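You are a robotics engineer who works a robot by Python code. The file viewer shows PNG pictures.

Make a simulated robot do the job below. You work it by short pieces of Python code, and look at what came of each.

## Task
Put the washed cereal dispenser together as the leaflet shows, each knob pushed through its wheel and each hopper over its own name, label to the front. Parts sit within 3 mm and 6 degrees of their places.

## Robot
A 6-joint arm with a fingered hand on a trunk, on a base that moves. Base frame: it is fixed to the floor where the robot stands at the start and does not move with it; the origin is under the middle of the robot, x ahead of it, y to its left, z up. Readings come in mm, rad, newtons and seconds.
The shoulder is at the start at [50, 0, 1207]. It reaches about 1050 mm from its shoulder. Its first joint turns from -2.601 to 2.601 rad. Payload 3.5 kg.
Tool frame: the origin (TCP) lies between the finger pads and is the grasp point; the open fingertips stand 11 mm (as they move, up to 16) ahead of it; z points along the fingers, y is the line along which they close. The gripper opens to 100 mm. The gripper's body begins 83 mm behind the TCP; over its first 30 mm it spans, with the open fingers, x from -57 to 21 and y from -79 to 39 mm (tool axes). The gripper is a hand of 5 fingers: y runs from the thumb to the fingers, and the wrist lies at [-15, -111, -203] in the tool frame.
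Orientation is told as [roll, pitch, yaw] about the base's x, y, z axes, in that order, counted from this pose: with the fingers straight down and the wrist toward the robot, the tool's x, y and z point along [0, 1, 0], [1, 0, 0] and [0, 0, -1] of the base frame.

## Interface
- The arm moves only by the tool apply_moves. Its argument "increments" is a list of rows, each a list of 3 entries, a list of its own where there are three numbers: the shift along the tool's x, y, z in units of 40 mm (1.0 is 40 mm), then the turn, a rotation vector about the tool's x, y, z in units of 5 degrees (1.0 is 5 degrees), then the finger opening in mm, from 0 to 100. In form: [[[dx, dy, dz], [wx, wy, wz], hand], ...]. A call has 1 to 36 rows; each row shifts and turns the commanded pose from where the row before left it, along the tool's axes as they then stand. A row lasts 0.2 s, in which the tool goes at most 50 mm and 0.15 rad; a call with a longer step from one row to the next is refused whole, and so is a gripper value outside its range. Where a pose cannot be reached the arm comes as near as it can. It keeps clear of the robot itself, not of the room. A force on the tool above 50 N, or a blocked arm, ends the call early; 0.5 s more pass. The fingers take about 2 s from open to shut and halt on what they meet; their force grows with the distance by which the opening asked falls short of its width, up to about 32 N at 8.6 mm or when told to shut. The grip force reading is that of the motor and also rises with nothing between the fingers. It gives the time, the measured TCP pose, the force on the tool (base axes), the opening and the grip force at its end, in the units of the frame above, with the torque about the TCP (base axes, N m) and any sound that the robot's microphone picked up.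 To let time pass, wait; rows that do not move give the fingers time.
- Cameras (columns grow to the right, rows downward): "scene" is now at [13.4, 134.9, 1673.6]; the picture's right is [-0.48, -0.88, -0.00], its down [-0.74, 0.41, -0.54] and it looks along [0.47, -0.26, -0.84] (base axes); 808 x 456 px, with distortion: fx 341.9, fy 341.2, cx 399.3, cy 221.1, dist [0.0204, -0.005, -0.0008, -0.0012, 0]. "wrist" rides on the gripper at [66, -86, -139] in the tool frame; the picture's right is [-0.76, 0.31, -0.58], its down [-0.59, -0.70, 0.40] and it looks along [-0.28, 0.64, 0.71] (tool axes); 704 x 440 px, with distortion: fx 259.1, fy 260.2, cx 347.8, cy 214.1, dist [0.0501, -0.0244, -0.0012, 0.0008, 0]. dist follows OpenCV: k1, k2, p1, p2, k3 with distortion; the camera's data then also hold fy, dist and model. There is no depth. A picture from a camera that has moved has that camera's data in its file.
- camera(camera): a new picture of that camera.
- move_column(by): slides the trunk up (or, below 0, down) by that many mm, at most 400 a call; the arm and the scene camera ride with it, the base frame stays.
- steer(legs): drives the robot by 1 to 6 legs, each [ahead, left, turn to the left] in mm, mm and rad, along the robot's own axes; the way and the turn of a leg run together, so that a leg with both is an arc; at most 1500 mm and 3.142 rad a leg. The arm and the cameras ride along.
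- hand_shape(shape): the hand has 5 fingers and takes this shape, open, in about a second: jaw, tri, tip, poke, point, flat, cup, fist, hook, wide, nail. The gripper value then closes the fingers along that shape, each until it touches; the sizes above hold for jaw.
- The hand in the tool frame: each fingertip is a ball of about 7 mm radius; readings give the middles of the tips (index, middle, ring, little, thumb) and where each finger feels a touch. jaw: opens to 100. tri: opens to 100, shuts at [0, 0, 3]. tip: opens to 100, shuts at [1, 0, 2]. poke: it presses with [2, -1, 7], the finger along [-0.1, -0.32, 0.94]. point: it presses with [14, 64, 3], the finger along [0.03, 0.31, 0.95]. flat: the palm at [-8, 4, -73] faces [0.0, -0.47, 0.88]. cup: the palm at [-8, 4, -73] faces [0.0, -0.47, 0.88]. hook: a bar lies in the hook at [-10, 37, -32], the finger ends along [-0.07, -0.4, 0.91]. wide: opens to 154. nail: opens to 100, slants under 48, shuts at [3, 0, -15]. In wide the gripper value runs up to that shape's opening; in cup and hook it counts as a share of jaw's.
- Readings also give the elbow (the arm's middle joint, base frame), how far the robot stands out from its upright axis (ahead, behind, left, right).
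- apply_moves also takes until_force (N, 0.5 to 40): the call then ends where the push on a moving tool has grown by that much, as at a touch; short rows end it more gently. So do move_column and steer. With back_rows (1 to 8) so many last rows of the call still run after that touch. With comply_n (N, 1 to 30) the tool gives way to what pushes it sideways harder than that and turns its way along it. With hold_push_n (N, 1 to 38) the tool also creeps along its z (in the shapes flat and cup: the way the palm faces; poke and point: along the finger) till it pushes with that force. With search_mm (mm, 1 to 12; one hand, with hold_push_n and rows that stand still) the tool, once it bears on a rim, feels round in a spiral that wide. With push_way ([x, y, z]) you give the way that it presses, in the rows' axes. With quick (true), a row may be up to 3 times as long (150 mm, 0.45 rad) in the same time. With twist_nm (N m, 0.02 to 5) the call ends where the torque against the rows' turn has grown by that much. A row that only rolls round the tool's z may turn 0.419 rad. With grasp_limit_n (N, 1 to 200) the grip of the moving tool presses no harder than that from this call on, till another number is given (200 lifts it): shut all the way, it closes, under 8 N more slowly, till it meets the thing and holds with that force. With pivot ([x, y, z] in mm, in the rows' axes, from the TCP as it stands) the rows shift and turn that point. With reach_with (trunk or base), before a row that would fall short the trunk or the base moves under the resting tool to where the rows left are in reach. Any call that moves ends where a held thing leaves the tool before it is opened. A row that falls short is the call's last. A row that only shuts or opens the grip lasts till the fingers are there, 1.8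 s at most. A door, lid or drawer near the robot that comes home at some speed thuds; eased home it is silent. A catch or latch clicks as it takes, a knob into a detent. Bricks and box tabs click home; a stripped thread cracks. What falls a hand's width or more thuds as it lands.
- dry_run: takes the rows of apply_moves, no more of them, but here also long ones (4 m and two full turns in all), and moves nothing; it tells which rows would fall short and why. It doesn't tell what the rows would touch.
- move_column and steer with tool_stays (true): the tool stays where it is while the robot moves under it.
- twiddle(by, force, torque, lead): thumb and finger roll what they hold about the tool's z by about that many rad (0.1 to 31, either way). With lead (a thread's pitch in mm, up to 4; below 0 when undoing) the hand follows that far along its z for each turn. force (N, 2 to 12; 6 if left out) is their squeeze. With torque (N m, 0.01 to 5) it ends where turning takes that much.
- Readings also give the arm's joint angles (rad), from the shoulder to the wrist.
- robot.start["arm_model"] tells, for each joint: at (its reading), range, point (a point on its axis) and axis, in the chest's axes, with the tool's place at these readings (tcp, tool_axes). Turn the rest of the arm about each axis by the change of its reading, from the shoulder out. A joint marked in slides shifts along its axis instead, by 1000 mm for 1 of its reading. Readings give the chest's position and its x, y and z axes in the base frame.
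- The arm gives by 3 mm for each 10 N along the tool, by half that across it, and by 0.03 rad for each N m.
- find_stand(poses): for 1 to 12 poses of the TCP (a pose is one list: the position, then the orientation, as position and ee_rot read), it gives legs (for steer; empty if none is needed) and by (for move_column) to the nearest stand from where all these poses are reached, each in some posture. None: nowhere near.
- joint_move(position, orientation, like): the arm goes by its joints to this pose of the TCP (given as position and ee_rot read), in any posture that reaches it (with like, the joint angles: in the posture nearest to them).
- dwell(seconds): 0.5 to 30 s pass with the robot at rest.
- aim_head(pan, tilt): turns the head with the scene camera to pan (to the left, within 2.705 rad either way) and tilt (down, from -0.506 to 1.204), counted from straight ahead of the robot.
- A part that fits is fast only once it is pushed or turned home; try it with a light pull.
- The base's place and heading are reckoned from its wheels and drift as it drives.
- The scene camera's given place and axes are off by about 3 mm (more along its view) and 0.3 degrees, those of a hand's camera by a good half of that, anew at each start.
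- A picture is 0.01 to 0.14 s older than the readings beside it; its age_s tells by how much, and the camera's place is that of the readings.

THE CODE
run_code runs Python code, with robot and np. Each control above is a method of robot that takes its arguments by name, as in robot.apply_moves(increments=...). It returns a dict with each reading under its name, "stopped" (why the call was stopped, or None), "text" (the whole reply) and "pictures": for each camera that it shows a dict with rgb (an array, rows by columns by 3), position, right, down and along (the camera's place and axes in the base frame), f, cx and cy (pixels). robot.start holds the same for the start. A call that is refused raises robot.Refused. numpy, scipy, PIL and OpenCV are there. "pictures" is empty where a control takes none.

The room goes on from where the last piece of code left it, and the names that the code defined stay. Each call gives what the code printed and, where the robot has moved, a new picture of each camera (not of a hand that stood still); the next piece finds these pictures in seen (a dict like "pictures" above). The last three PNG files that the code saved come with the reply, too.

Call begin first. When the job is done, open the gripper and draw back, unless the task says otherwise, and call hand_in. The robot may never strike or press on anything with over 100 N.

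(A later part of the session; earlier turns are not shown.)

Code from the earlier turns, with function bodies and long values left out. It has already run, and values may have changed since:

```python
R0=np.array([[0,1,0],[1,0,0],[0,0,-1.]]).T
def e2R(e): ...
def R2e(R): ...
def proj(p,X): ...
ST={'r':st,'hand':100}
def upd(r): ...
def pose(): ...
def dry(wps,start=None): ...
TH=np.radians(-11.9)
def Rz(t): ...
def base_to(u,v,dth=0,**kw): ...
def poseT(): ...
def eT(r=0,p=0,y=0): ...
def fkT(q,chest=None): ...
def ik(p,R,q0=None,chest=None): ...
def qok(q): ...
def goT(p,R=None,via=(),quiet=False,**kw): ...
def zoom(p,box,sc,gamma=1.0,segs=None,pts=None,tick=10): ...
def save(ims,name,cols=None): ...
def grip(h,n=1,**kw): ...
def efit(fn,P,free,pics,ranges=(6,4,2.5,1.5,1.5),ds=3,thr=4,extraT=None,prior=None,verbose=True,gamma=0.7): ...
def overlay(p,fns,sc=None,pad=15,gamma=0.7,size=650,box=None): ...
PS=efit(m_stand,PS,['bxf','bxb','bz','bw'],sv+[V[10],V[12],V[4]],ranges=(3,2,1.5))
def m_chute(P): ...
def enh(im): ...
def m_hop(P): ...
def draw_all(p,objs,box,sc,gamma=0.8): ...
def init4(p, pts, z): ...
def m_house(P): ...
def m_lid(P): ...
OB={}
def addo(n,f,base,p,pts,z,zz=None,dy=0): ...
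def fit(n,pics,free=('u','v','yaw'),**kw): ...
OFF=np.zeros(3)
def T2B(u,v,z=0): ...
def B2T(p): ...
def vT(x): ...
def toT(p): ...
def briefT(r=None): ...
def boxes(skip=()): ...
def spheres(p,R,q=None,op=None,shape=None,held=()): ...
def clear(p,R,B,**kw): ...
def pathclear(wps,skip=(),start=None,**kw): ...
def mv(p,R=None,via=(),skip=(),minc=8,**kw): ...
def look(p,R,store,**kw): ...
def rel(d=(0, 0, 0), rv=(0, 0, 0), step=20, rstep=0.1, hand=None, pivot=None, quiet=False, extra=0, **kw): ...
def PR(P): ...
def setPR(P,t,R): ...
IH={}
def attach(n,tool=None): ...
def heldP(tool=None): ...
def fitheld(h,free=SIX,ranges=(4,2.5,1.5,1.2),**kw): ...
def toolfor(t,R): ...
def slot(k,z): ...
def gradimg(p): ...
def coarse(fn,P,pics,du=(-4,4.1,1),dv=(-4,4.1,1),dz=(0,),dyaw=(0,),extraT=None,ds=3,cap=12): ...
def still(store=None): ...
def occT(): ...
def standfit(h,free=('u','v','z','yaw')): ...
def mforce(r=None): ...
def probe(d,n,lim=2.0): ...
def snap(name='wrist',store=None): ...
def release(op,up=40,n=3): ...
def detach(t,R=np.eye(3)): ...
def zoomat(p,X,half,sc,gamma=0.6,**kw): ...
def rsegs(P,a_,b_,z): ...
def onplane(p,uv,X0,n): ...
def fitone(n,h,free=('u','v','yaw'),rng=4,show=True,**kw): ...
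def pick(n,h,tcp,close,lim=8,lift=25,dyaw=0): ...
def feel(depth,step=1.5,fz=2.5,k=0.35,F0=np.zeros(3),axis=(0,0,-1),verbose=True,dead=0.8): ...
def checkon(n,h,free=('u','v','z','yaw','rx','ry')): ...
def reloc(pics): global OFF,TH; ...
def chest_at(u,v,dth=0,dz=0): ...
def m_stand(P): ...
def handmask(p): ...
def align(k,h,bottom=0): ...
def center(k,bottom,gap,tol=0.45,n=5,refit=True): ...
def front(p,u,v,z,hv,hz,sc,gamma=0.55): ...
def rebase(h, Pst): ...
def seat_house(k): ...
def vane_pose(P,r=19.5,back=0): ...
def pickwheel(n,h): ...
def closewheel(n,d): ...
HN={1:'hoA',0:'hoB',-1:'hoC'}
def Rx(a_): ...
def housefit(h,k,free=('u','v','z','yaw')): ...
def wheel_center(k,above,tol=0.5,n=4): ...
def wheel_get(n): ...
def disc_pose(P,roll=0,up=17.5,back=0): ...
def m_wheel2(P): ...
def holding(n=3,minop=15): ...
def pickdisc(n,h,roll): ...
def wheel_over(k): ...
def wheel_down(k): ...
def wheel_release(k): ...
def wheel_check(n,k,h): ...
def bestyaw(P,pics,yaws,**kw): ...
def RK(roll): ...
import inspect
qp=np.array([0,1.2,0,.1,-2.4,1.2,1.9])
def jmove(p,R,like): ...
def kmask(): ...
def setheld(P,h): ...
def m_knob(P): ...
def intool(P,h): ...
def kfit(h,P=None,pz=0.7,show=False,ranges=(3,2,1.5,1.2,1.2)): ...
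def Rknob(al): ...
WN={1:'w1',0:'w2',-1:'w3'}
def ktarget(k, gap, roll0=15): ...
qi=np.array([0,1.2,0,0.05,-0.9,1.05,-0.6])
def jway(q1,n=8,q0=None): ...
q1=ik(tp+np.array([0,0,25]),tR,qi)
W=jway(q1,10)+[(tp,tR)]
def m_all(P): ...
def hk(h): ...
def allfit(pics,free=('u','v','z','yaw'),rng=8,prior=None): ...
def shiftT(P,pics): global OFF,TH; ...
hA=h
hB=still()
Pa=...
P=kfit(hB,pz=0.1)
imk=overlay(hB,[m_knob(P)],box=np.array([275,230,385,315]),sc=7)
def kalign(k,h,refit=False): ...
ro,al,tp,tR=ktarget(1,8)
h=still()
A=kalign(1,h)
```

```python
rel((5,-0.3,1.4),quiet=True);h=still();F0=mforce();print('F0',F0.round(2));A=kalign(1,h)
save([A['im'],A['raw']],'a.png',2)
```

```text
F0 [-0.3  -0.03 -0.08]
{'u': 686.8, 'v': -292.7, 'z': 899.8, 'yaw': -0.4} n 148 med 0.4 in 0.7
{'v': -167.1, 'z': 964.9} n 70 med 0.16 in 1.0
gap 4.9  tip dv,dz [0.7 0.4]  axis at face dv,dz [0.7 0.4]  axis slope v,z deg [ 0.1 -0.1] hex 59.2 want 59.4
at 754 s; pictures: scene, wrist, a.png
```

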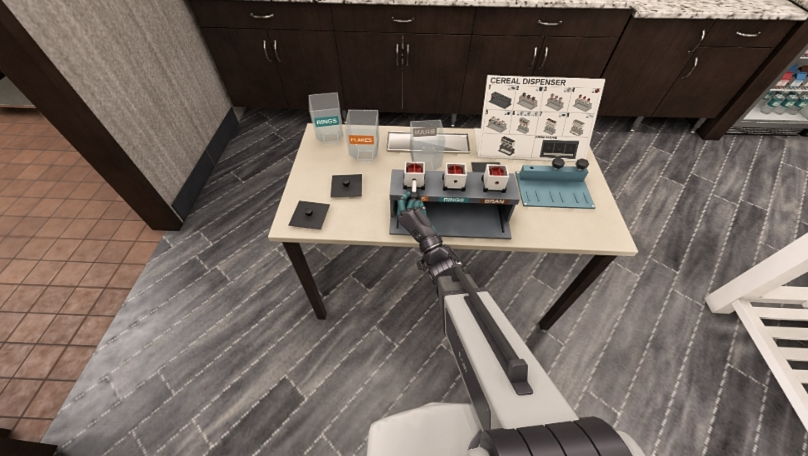

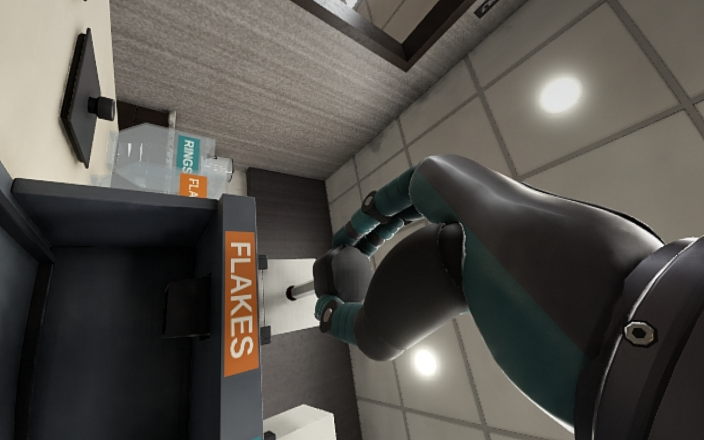

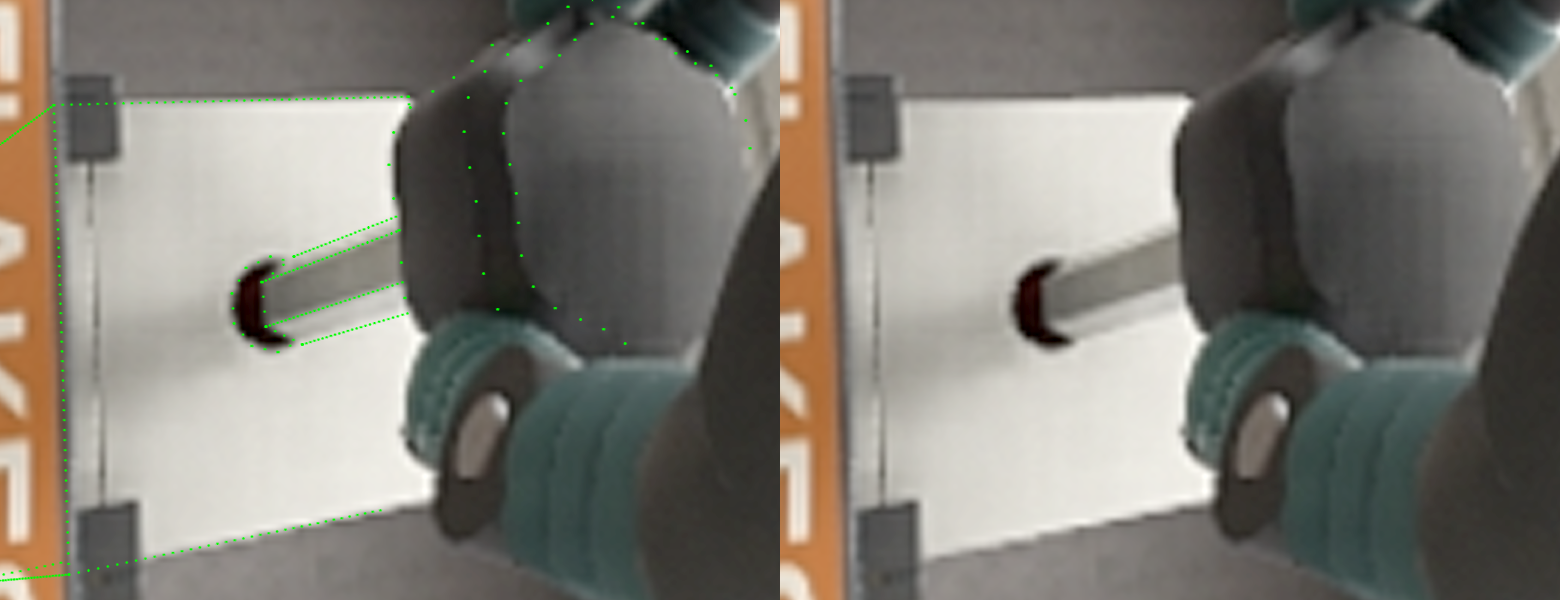

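```python
F0=np.array([-0.2,0,-0.05])
rel((2,0.5,0),quiet=True)
print(feel(18,step=1.5,fz=1.5,F0=F0,axis=(1,0,0),dead=0.5))
h=still();A=kalign(1,h)
save([A['im'],A['raw']],'a.png',2)
```

```text
1.5 [ 585.  -160.8  939.7] F [ 0.3 -0.2 -0.1] Tq [-0.02 -0.01  0.03] op 30.4 
3.0 [ 587.1 -160.6  940.3] F [ 0.5  0.  -0.5] Tq [-0.03 -0.01  0.  ] op 30.4 
4.5 [ 588.  -161.8  940.3] F [-0.1 -0.1 -0.1] Tq [-0.   -0.03  0.  ] op 32.2 
6.0 [ 588.7 -161.7  938.9] F [-0.1 -0.2  0.1] Tq [-0.01 -0.01 -0.02] op 32.2 
7.5 [ 590.  -162.3  939.4] F [ 0.1  0.2 -0.4] Tq [ 0.01 -0.02  0.03] op 32.3 
9.0 [ 592.4 -160.9  940.3] F [ 0.  -0.2 -0.4] Tq [ 0.02 -0.01  0.02] op 32.3 
10.5 [ 593.7 -160.8  940.1] F [ 0.3 -0.4  0.1] Tq [-0.03  0.03  0.  ] op 32.3 
12.0 [ 594.8 -161.6  939.2] F [ 0.4  0.2 -0.4] Tq [0.03 0.03 0.  ] op 30.8 
13.5 [ 595.8 -161.7  940.1] F [ 0.6  0.1 -0.2] Tq [-0.02  0.04 -0.01] op 30.8 
15.0 [ 597.6 -163.   939.7] F [ 0.5  0.3 -0.2] Tq [-0.02  0.01  0.  ] op 30.8 
16.5 [ 599.5 -162.2  939.5] F [ 0.5 -0.1 -0.4] Tq [-0.    0.02 -0.02] op 30.9 
18.0 [ 601.2 -162.2  940.2] F [ 0.4  0.2 -0.4] Tq [-0.03  0.09 -0.05] op 31.1 
(18.0, True)
{'u': 686.5, 'v': -292.2, 'z': 899.9, 'yaw': -0.3} n 110 med 0.17 in 0.81
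{'v': -167.2, 'z': 965.5} n 62 med 0.07 in 0.97
gap -15.5  tip dv,dz [ 0.2 -0. ]  axis at face dv,dz [ 0.2 -0.1]  axis slope v,z deg [ 0.1 -0.1] hex 59.3 want 59.4
at 768 s; pictures: scene, wrist, a.png
```

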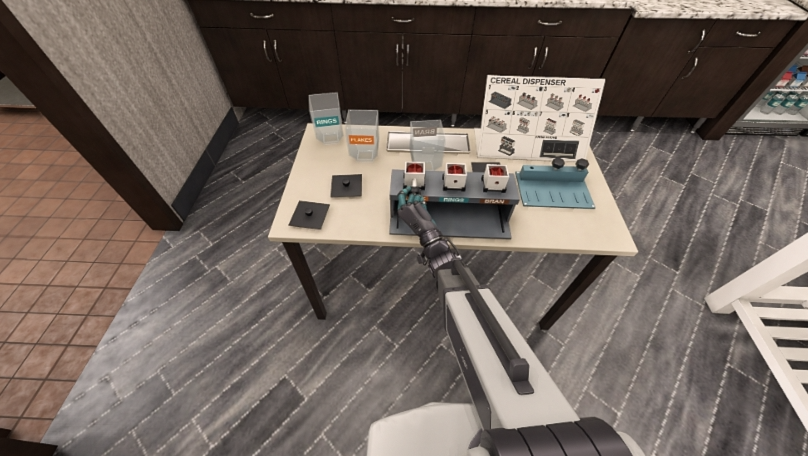

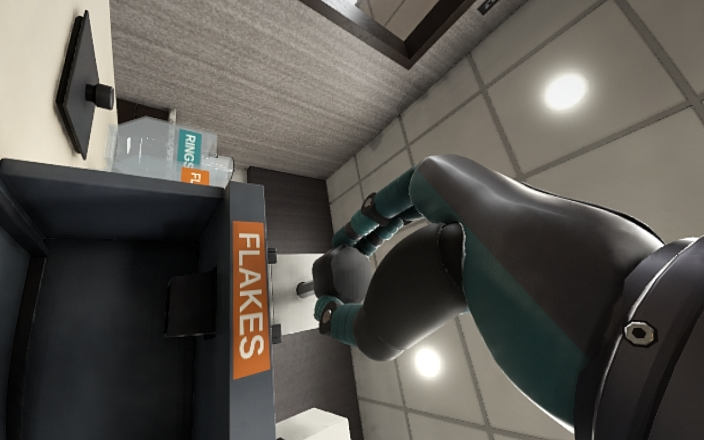

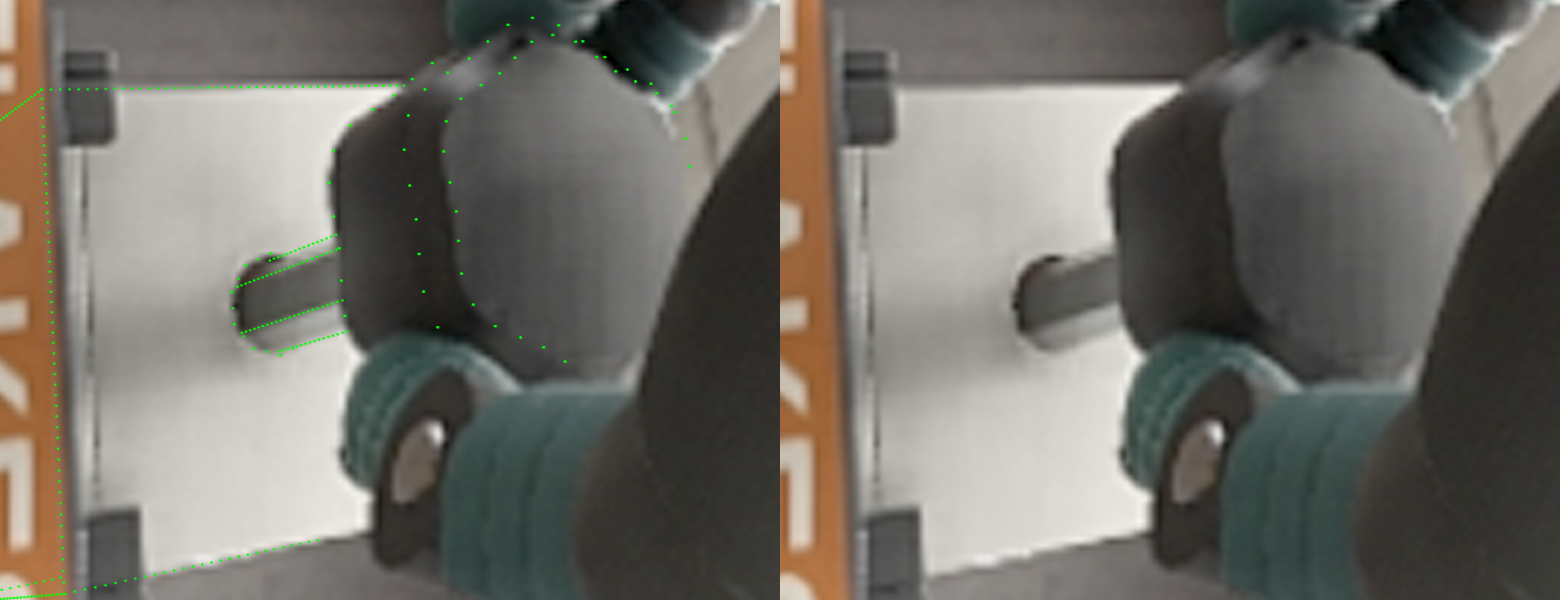

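```python
F0=np.array([0.0,0,-0.05])
rel((0,0.2,-0.3),quiet=True)
print(feel(36,step=2,fz=1.5,F0=F0,axis=(1,0,0),dead=0.5))
h=still();A=kalign(1,h)
save([A['im'],A['raw']],'a.png',2)
```

```text
2 [ 602.9 -161.5  939.9] F [-0.  -0.  -0.3] Tq [-0.01 -0.01  0.03] op 31.1 
4 [ 605.1 -161.8  940.4] F [ 0.2  0.1 -0.3] Tq [0.01 0.01 0.06] op 31.1 
6 [ 607.6 -161.2  940.9] F [-0.1  0.4 -0.9] Tq [-0.06  0.01 -0.01] op 31.1 
8 [ 609.2 -162.1  940.3] F [-0.   0.1 -0.2] Tq [-0.02 -0.02  0.03] op 31.1 
10 [ 611.  -161.7  939.2] F [-0.1  0.3 -0.2] Tq [ 0.   -0.02  0.02] op 31.1 
12 [ 614.2 -162.9  940.5] F [-0.3 -0.1 -0.5] Tq [0.02 0.02 0.01] op 31.1 
14 [ 615.7 -161.4  939.4] F [ 0.1  0.2 -0.2] Tq [-0.02  0.01  0.01] op 31.1 
16 [ 618.7 -162.4  939.3] F [ 0.   0.4 -0.1] Tq [-0.04  0.03  0.04] op 32.7 
18 [ 619.5 -163.1  939.3] F [ 0.  -0.1 -0.4] Tq [-0.    0.02  0.03] op 32.6 
20 [ 622.2 -162.3  939.7] F [ 0.2  0.  -0.4] Tq [0.   0.03 0.01] op 32.6 
22 [ 624.1 -162.7  939.1] F [ 0.1  0.2 -0.4] Tq [0.01 0.   0.  ] op 32.6 
24 [ 624.9 -163.   938.7] F [ 0.1  0.2 -0.1] Tq [-0.02 -0.02 -0.03] op 33.0 
26 [ 628.  -163.4  938.8] F [-0.1  0.1  0.1] Tq [0.02 0.   0.03] op 33.0 
28 [ 628.6 -161.9  939.2] F [-0.1  0.2 -0. ] Tq [-0.02 -0.01  0.  ] op 32.3 
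30 [ 631.6 -162.1  938.4] F [-0.2 -0.1 -0.2] Tq [-0.03 -0.01 -0.03] op 32.3 
32 [ 634.2 -162.3  940.2] F [-0.2  0.  -0.3] Tq [0.01 0.02 0.  ] op 32.0 
34 [ 636.2 -160.   939.8] F [ 0.1 -0.6 -0.4] Tq [-0.01  0.02  0.  ] op 32.1 
36 [ 637.5 -160.8  940.2] F [ 0.  -0.3 -0.2] Tq [-0.05  0.02  0.  ] op 32.0 
(36, True)
{'u': 688.3, 'v': -292.6, 'z': 899.6, 'yaw': 0.2} n 80 med 0.34 in 0.68
{'v': -167.3, 'z': 965.2} n 24 med 0.32 in 1.0
gap -50.9  tip dv,dz [0.2 1.3]  axis at face dv,dz [-0.3  1.3]  axis slope v,z deg [-0.5  0. ] hex 59.5 want 59.4
at 789 s; pictures: scene, wrist, a.png
```

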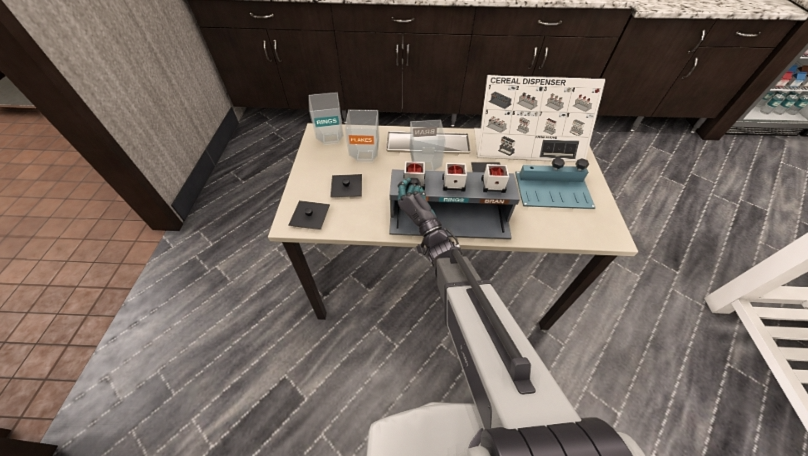

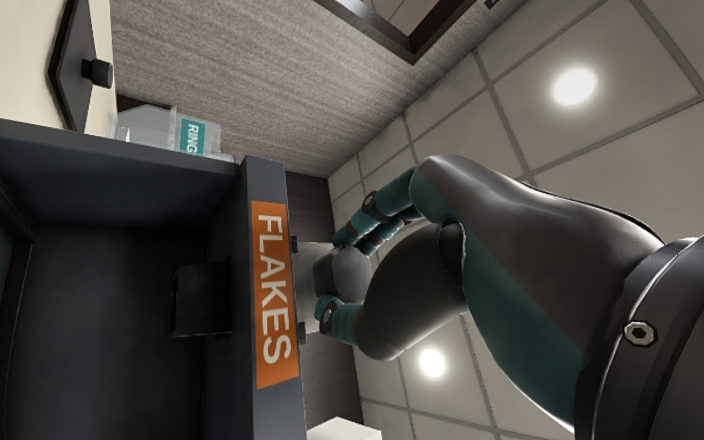

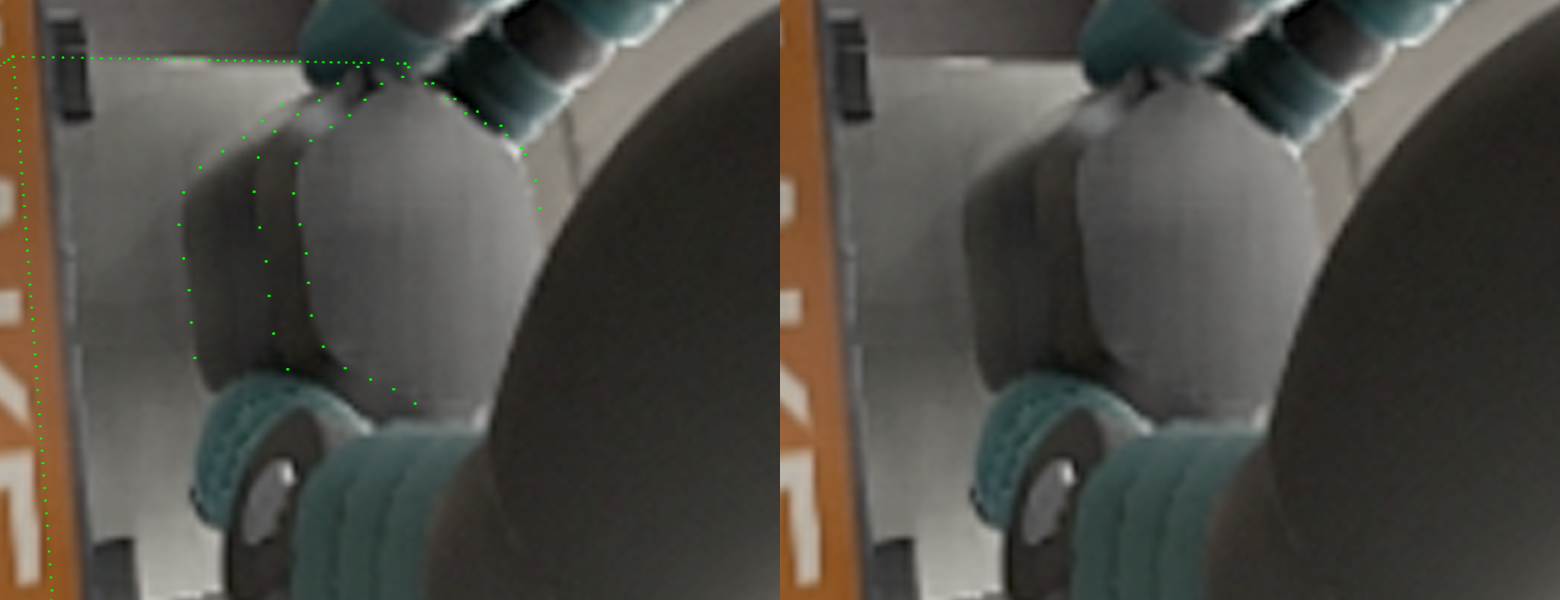

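```python
print(feel(14,step=1,fz=1.5,F0=F0,axis=(1,0,0),dead=0.6));briefT()
h=still();A=kalign(1,h);s=snap('scene')
save([A['raw'],zoomat(s,np.array([670,-168,940]),40,7.5)],'a.png',2)
```

```text
1 [ 639.1 -161.5  940.5] F [ 0.2 -0.1 -0.3] Tq [ 0.01 -0.01 -0.03] op 32.0 
2 [ 639.5 -161.7  940.5] F [ 0.  -0.1 -0.3] Tq [ 0.04 -0.01  0.02] op 32.0 
3 [ 640.9 -161.3  938.9] F [ 0.   0.1 -0.4] Tq [-0.01 -0.    0.  ] op 32.0 
4 [ 641.  -161.8  939. ] F [ 0.1  0.1 -0.1] Tq [ 0.01  0.   -0.02] op 32.0 
5 [ 642.1 -162.6  939.3] F [-1.  -0.1  0. ] Tq [-0.01 -0.01  0.05] op 32.1 
6 [ 642.6 -162.5  939.5] F [-2.2 -0.2  0. ] Tq [ 0.03 -0.01  0.04] op 31.1 
(6, False)
T [ 642.6 -162.5  939.5] rpy [-90.  -35.   87.7] F [-1.6  0.4  0. ] Tq [ 0.03 -0.01  0.04] op 31.1 gf 20.6 q [-0.14  1.01  0.    0.12 -0.43  0.98 -0.68] 
    mean force: [-2.15, 0.29, -0.05]
    touch: [[6.7, 13.8, 4.4], [-7.3, 16.2, 2.6], -, -, [-0.9, -22.8, 2.2]]
{'u': 688.4, 'v': -294.3, 'z': 900.1, 'yaw': -0.1} n 78 med 0.26 in 0.71
{'v': -169.3, 'z': 965.5} n 24 med 0.18 in 0.92
gap -56.4  tip dv,dz [0.2 0.9]  axis at face dv,dz [0.1 0.9]  axis slope v,z deg [-0.2  0. ] hex 59.4 want 59.4
at 796 s; pictures: scene, wrist, a.png
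```

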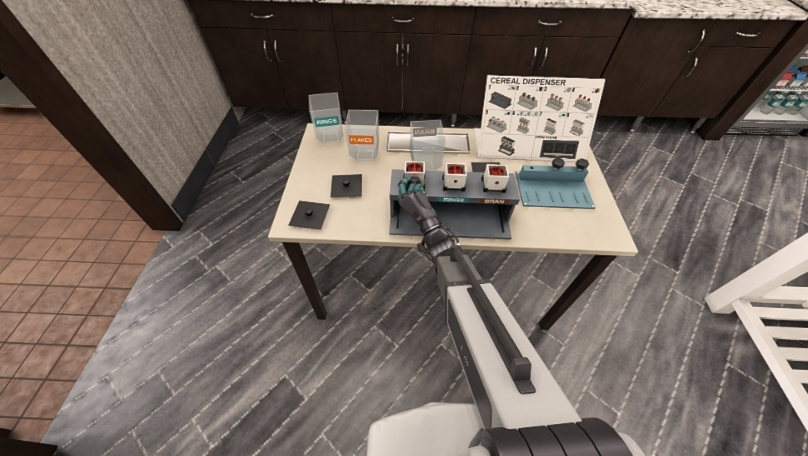

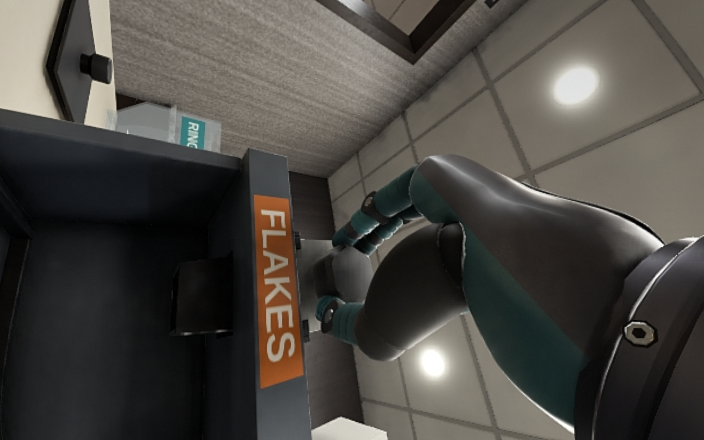

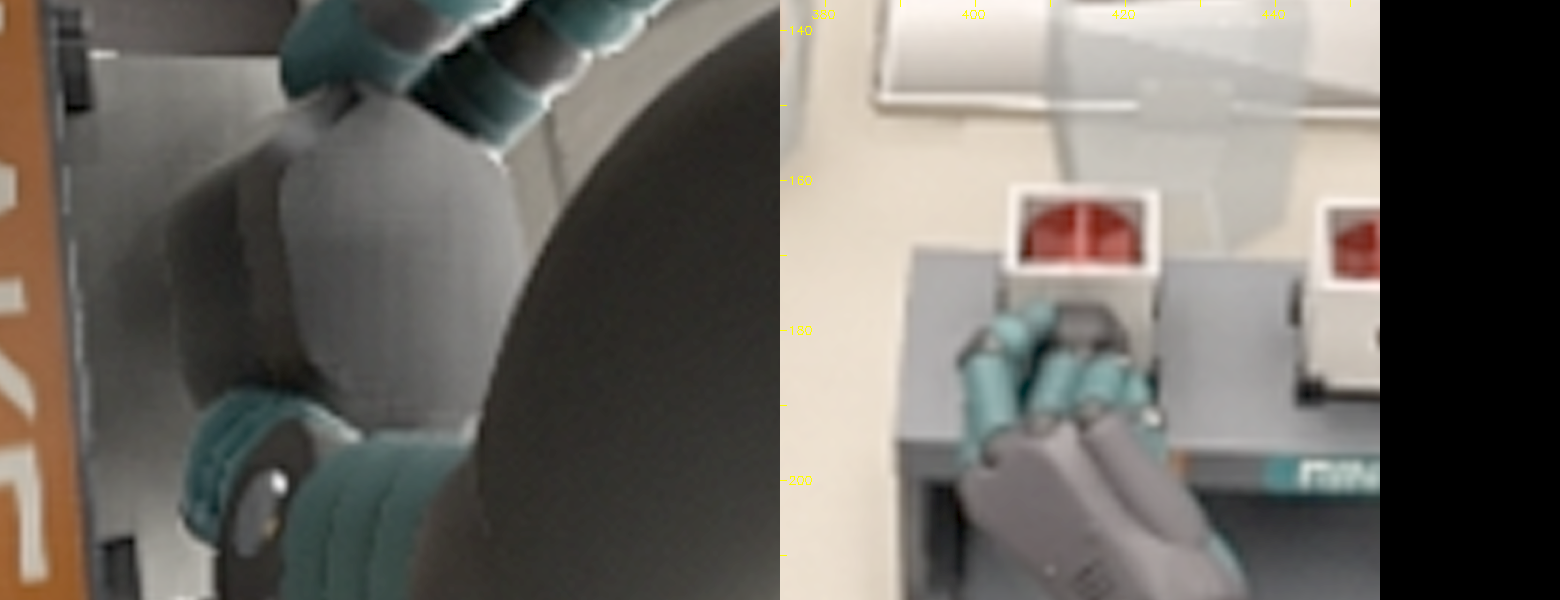

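```python
rel((-0.6,0,0),quiet=True)
r=grip(47,3);briefT();ST['held']=()
KH=dict(IH);detach(np.array([660.2-24.5,-168.5,937.5]),Rknob(59.4))
r=rel((-45,0,0),step=8,until_force=3)
h=still();Pa=allfit([h],rng=4)
save([zoomat(h,np.array([655,-168,937]),60,7)],'a.png',1)
```

```text
T [ 642.7 -162.3  938.9] rpy [-90.  -35.   87.7] F [ 0.7 -0.6 -0.7] Tq [0.01 0.03 0.01] op 47.7 gf 0.0 q [-0.14  1.01  0.    0.12 -0.43  0.98 -0.68] 
    mean force: [-0.75, 0.41, 0.07]
T [ 597.3 -162.9  940.5] rpy [-90.  -35.   87.7] F [ 0.3  0.3 -1.2] Tq [ 0.02 -0.02 -0.03] op 47.9 gf 0.1 q [-0.16  0.97  0.    0.08 -0.4   1.01 -0.71] 
{'u': 686.3, 'v': -293.4, 'z': 900.6, 'yaw': -0.4} n 141 med 0.17 in 0.89
at 801 s; pictures: scene, wrist, a.png
```

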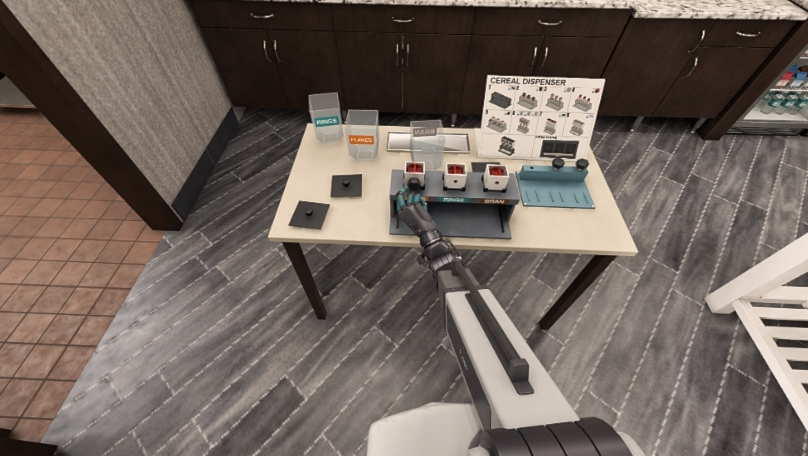

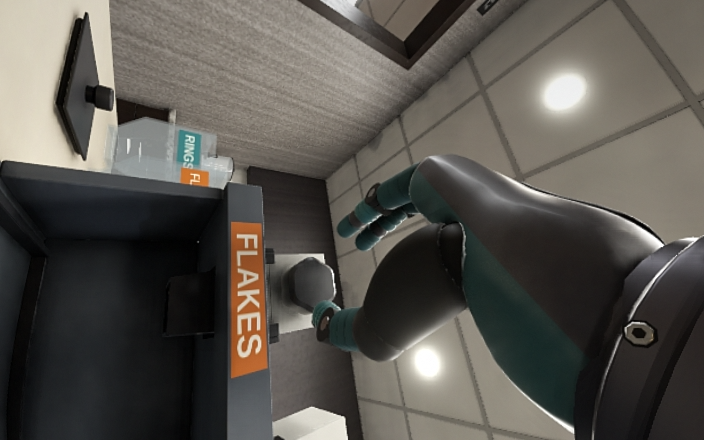

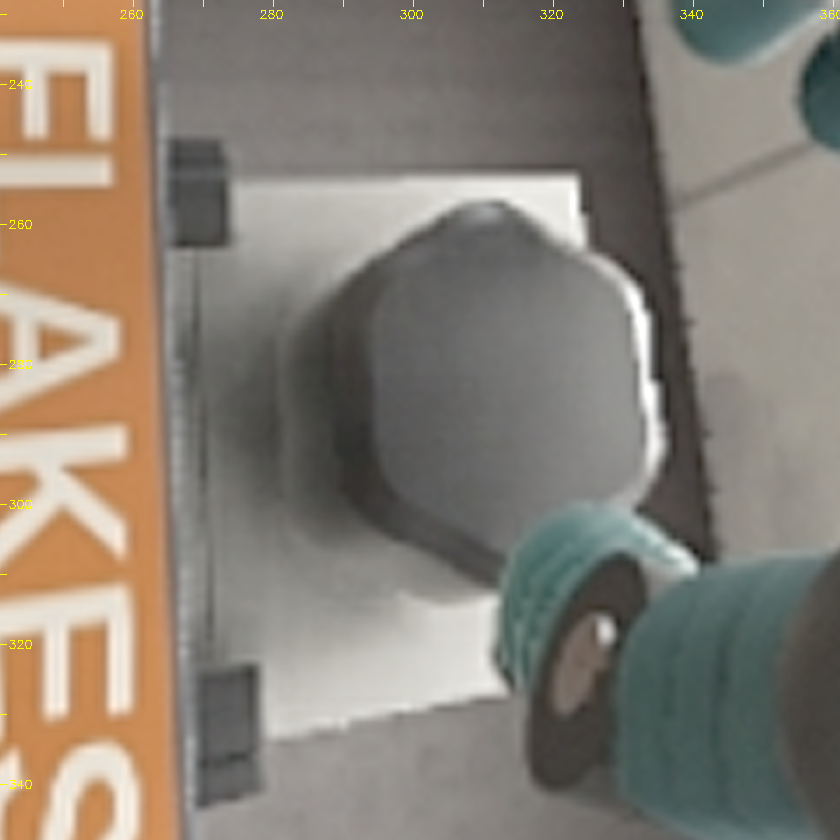

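```python
def boxes_k(skip=()):
    B=_boxes(skip);out=[]
    for b in B:
        if b[0] in('k1','k2','k3') and OB[b[0]][1]['z']>900:
            P=OB[b[0]][1];out.append((b[0],(P['u']+12,P['v'],P['z']),0,(12,20.5,20.5)))
        else: out.append(b)
    return out
if '_boxes' not in globals(): _boxes=boxes
boxes=boxes_k
p0,R0=poseT();mv(p0+np.array([-30,0,70]),R0,via=[(p0+np.array([-30,0,0]),R0)],quiet=True)
pt=np.array([765,-225,1030.]);Rt=eT(0,0,30);q1=ik(pt+np.array([0,0,50]),Rt,qp);print(q1.round(2),qok(q1))
W=jway(q1,8)+[(pt,Rt)]
for w in W: print(w[0].round(0),w[1][:,2].round(2))
print(pathclear(W))
print(dry([(T2B(*w[0]),Rz(TH)@w[1]) for w in W]))
```

```text
Traceback (most recent call last):
  File "code137", line 10, in <module>
    p0,R0=poseT();mv(p0+np.array([-30,0,70]),R0,via=[(p0+np.array([-30,0,0]),R0)],quiet=True)
                  ~~^^^^^^^^^^^^^^^^^^^^^^^^^^^^^^^^^^^^^^^^^^^^^^^^^^^^^^^^^^^^^^^^^^^^^^^^^
  File "code34", line 76, in mv
    if c[0]<minc: raise RuntimeError('clearance %s'%(c,))
                  ^^^^^^^^^^^^^^^^^^^^^^^^^^^^^^^^^^^^^^^
RuntimeError: clearance (-49.6, 'standtop', [-15.0, -111.0, -203.0], [597.0, -163.0, 940.0])
at 801 s; pictures: none, as the robot has not moved
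```

```python
import types,builtins,dis
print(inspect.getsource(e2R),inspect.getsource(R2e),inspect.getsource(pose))
used=set()
def names(co):
    s_={i.argval for i in dis.get_instructions(co) if i.opname=='LOAD_GLOBAL'}
    for c_ in co.co_consts:
        if isinstance(c_,types.CodeType): s_|=names(c_)
    return s_
U={}
for n_,f_ in list(globals().items()):
    if isinstance(f_,types.FunctionType) and f_.__globals__ is globals():
        for g_ in names(f_.__code__):
            if g_ in globals() and not callable(globals()[g_]) and not isinstance(globals()[g_],types.ModuleType): U.setdefault(g_,[]).append(n_)
for g_,l_ in U.items(): print(g_,l_[:5])
```

```text
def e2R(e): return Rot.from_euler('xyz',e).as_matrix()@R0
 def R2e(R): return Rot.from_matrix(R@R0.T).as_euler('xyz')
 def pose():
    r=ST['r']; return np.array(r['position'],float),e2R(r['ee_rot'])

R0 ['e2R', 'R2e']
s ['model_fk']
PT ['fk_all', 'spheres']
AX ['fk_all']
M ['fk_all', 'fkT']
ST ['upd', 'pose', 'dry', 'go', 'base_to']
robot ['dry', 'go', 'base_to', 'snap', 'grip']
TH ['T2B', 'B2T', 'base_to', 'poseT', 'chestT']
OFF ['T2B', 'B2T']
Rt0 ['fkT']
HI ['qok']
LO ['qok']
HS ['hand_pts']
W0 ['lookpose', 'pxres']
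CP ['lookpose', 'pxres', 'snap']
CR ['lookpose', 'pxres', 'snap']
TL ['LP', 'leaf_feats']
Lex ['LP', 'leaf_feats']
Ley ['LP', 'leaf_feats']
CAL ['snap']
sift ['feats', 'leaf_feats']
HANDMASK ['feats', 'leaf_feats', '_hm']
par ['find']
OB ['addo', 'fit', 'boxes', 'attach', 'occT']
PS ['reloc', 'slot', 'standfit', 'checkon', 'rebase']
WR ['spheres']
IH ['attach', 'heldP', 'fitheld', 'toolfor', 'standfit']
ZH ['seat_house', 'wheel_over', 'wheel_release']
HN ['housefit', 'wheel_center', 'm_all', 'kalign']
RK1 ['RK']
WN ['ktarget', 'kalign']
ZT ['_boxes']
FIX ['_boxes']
at 801 s; pictures: none, as the robot has not moved
```

```python
R0=np.array([[0,1,0],[1,0,0],[0,0,-1.]]).T
briefT();pp,RR=fkT(np.array(ST['r']['joint angles']));print(pp.round(1),np.abs(RR-poseT()[1]).max())
pA,RA=poseT();mv(pA+np.array([-30,0,70]),RA,via=[(pA+np.array([-30,0,0]),RA)],quiet=True)
pt=np.array([765,-225,1030.]);Rtop=eT(0,0,30);q1=ik(pt+np.array([0,0,50]),Rtop,qp);print(q1.round(2),qok(q1))
W=jway(q1,8)+[(pt,Rtop)]
for w in W: print(w[0].round(0),w[1][:,2].round(2))
print(pathclear(W))
print(dry([(T2B(*w[0]),Rz(TH)@w[1]) for w in W]))
```

```text
T [ 597.5 -162.9  940.3] rpy [-90.  -35.   87.7] F [-0.6 -0.1  0.2] Tq [ 0.01  0.01 -0.01] op 47.9 gf 0.1 q [-0.16  0.97  0.    0.08 -0.4   1.01 -0.71] 
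    mean force: [-0.36, -0.25, -0.03]
[ 600.5 -161.1  939.7] 0.002675291265325286
[-0.04  1.67  0.    0.27 -2.82  1.1   2.59] False
[ 588. -113. 1022.] [ 0.97  0.23 -0.09]
[ 603.  -77. 1023.] [ 0.87  0.44 -0.24]
[ 617.  -60. 1016.] [ 0.71  0.54 -0.44]
[ 635.  -63. 1008.] [ 0.54  0.53 -0.65]
[ 660.  -84. 1006.] [ 0.37  0.42 -0.83]
[ 690. -120. 1015.] [ 0.21  0.26 -0.94]
[ 726. -169. 1039.] [ 0.09  0.11 -0.99]
[ 765. -225. 1080.] [-0.  0. -1.]
[ 765. -225. 1030.] [ 0.  0. -1.]
(25.4, 'hoA', [-0.0, -31.0, 3.0], [675.0, -102.0, 1011.0])
every row is in reach
at 802 s; pictures: scene, wrist
```

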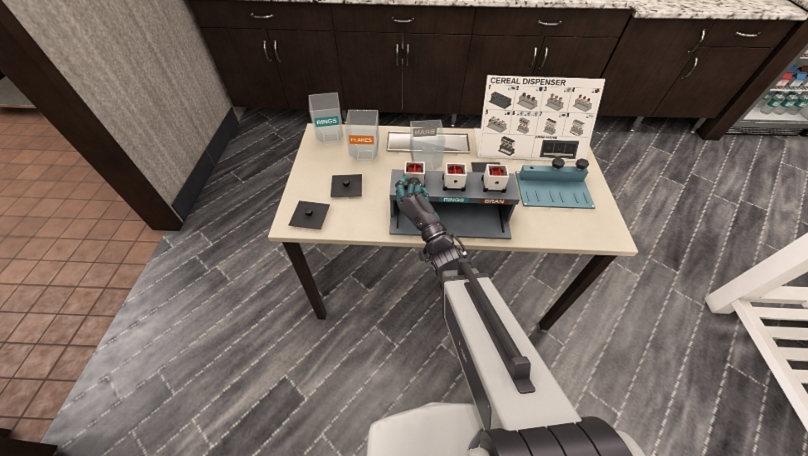

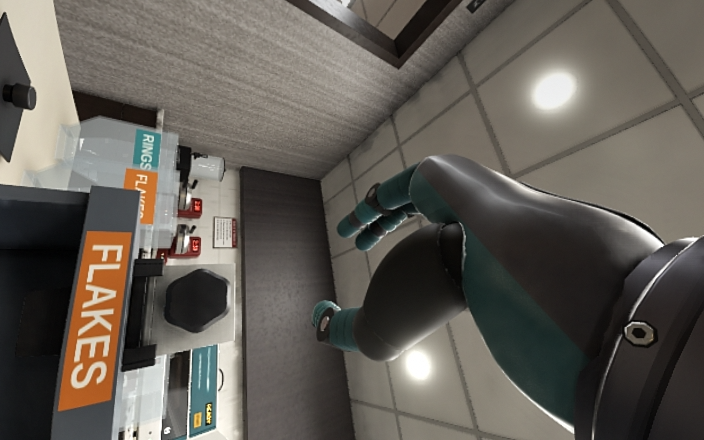

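```python
pt=np.array([766,-205,1010.]);Rtop=eT(0,0,40);q1=ik(pt+np.array([0,0,70]),Rtop,qp);print(q1.round(2),qok(q1))
W=[(w[0]+np.array([0,0,40*np.sin(np.pi*(i+1)/8)]),w[1]) for i,w in enumerate(jway(q1,8))]
mv(pt,Rtop,via=W,step=35,rstep=0.12)
h=still();Pa=allfit([h],rng=4)
save([zoomat(h,np.array([675,-168,940]),85,6)],'a.png',1)
```

```text
[-0.05  1.67  0.    0.28 -2.73  1.16  2.42] True
T [ 767.3 -205.1 1007.4] rpy [ 0.3 -0.3 40.4] F [-0.1 -0.3  1.3] Tq [-0.04 -0.02 -0.02] op 47.9 gf 0.1 q [-0.05  1.57  0.    0.28 -2.7   1.08  2.37] 
{'u': 687.5, 'v': -292.5, 'z': 899.3, 'yaw': -0.7} n 437 med 0.4 in 0.65
at 808 s; pictures: scene, wrist, a.png
```

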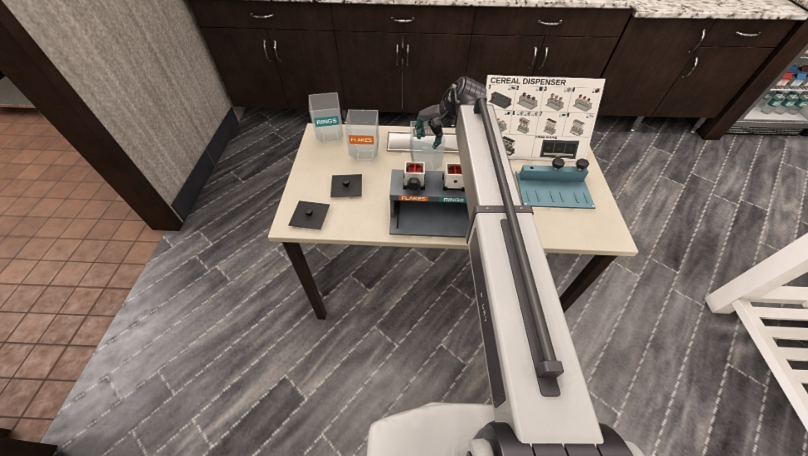

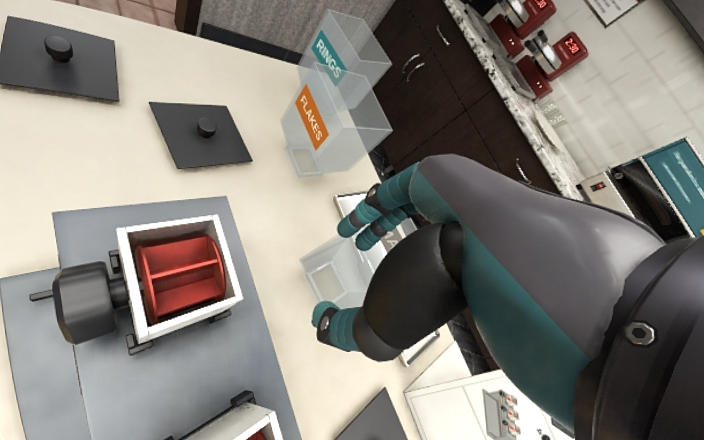

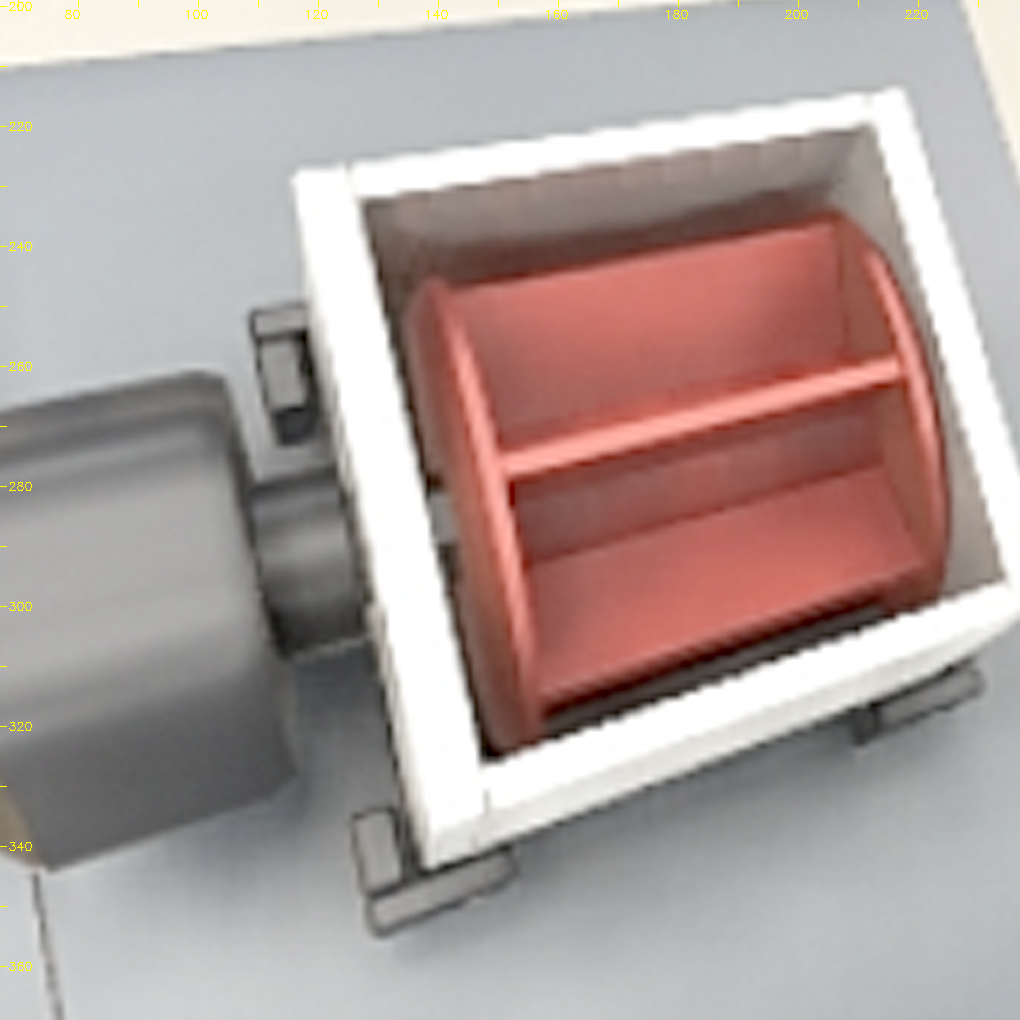

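```python
mv((660,-400,1090),eT(0,0,30),via=[((766,-205,1080),Rtop)],step=40)
grip(62,2)
base_to(60,-560);upd(robot.aim_head(pan=0.1,tilt=0.9))
KP=[];h=look((850,-640,1010),eT(0,0,30),KP);briefT()
reloc(KP)
save([overlay(h,[m_all(PS),m_knob(OB['k2'][1])],box=np.array([0,0,450,440]),sc=2.2)],'a.png',1)
```

```text
T [ 656.6 -396.9 1091.2] rpy [-0.2 -0.1 30. ] F [ 0.1 -0.6 -0.4] Tq [-0.01  0.03  0.01] op 47.9 gf 0.1 q [ 0.21  1.7   0.    0.18 -2.69  1.23  2.35] 
base [  62.19 -561.07    0.  ] -0.41204307566560994 None
T [ 849.3 -640.8 1007.5] rpy [-0.1 -0.1 30. ] F [ 0.6 -1.3 -0.3] Tq [0.02 0.01 0.01] op 61.4 gf 0.0 q [ 0.22  1.58  0.    0.19 -2.67  1.12  2.28] 
    mean force: [0.0, 0.01, 0.01]
{'u': 687.6, 'v': -292.8, 'yaw': -0.3} n 80 med 0.15 in 0.85
reloc 1.4 0.8 -0.31
Traceback (most recent call last):
  File "code141", line 6, in <module>
    save([overlay(h,[m_all(PS),m_knob(OB['k2'][1])],box=np.array([0,0,450,440]),sc=2.2)],'a.png',1)
                               ~~~~~~^^^^^^^^^^^^^
  File "code124", line 9, in m_knob
    H_=[(x,y,z1-P['tl']) for x,y in circ(P['tr'],6,np.radians(P['sph']))];m.walls(G_,H_,True);m.loop(H_);m.cap(H_)
                                         ~^^^^^^
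KeyError: 'tr'
at 816 s; pictures: scene, wrist
```

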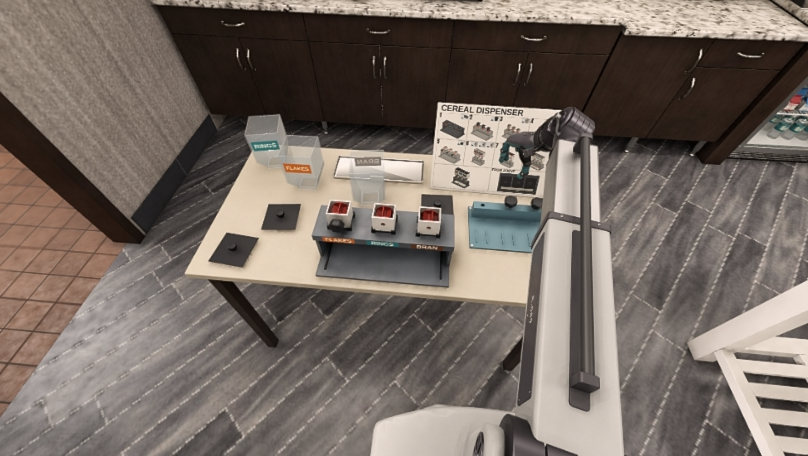

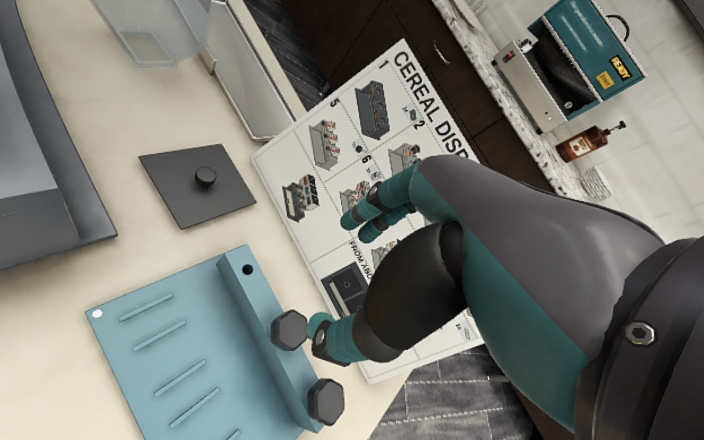

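```python
for n in ('k2','k3'): OB[n][1].update(tl=4,tr=2.6,SL=81,col=7.5,cr=8,sr=6.0)
def knob_around(n,off=(-1.0,-4.3)):
    P=OB[n][1];Rg=eT(0,0,30);h=look((P['u']+2,P['v']+2,888),Rg,None)
    P=fitone(n,h,('u','v','yaw'),show=False)
    tcp=np.array([P['u'],P['v'],846.5])-Rg@np.array([off[0],off[1],0]);d=tcp-h['tool'][0]
    rel((d[0],d[1],0),(0,0,P['yaw']-(np.degrees(R2e(h['tool'][1]))[2]-30)),quiet=True);r=rel((0,0,d[2]),step=10,until_force=4,quiet=True)
    if r['stopped']: briefT();raise RuntimeError('touch')
    for i in range(3):
        h=still();OB[n][1]['z']=h['tool'][0][2]+7.7;P=fitone(n,h,('u','v'),show=False);t=h['tool'][1].T@(PR(P)[0]-h['tool'][0]);print('in tool',t.round(1),h['tool'][0].round(1))
        e=t[:2]-np.array(off)
        if np.linalg.norm(e)<0.8 or i==2: break
        rel(h['tool'][1]@np.r_[e,0],quiet=True)
    save([overlay(h,m_knob(P),pad=40)],'a.png',1);return h
h0=knob_around('k2')
```

```text
k2 {'u': 866.5, 'v': -682.6, 'yaw': -0.1} n 81 med 0.3 in 0.79
k2 {'u': 865.8, 'v': -682.6} n 53 med 0.28 in 0.75
in tool [-3.1 -3.5 -7.7] [ 867.3 -678.1  844.2]
k2 {'u': 865.4, 'v': -683.0} n 60 med 0.39 in 0.7
in tool [-0.9 -4.3 -7.7] [ 868.6 -680.   845.1]
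at 822 s; pictures: scene, wrist, a.png
```

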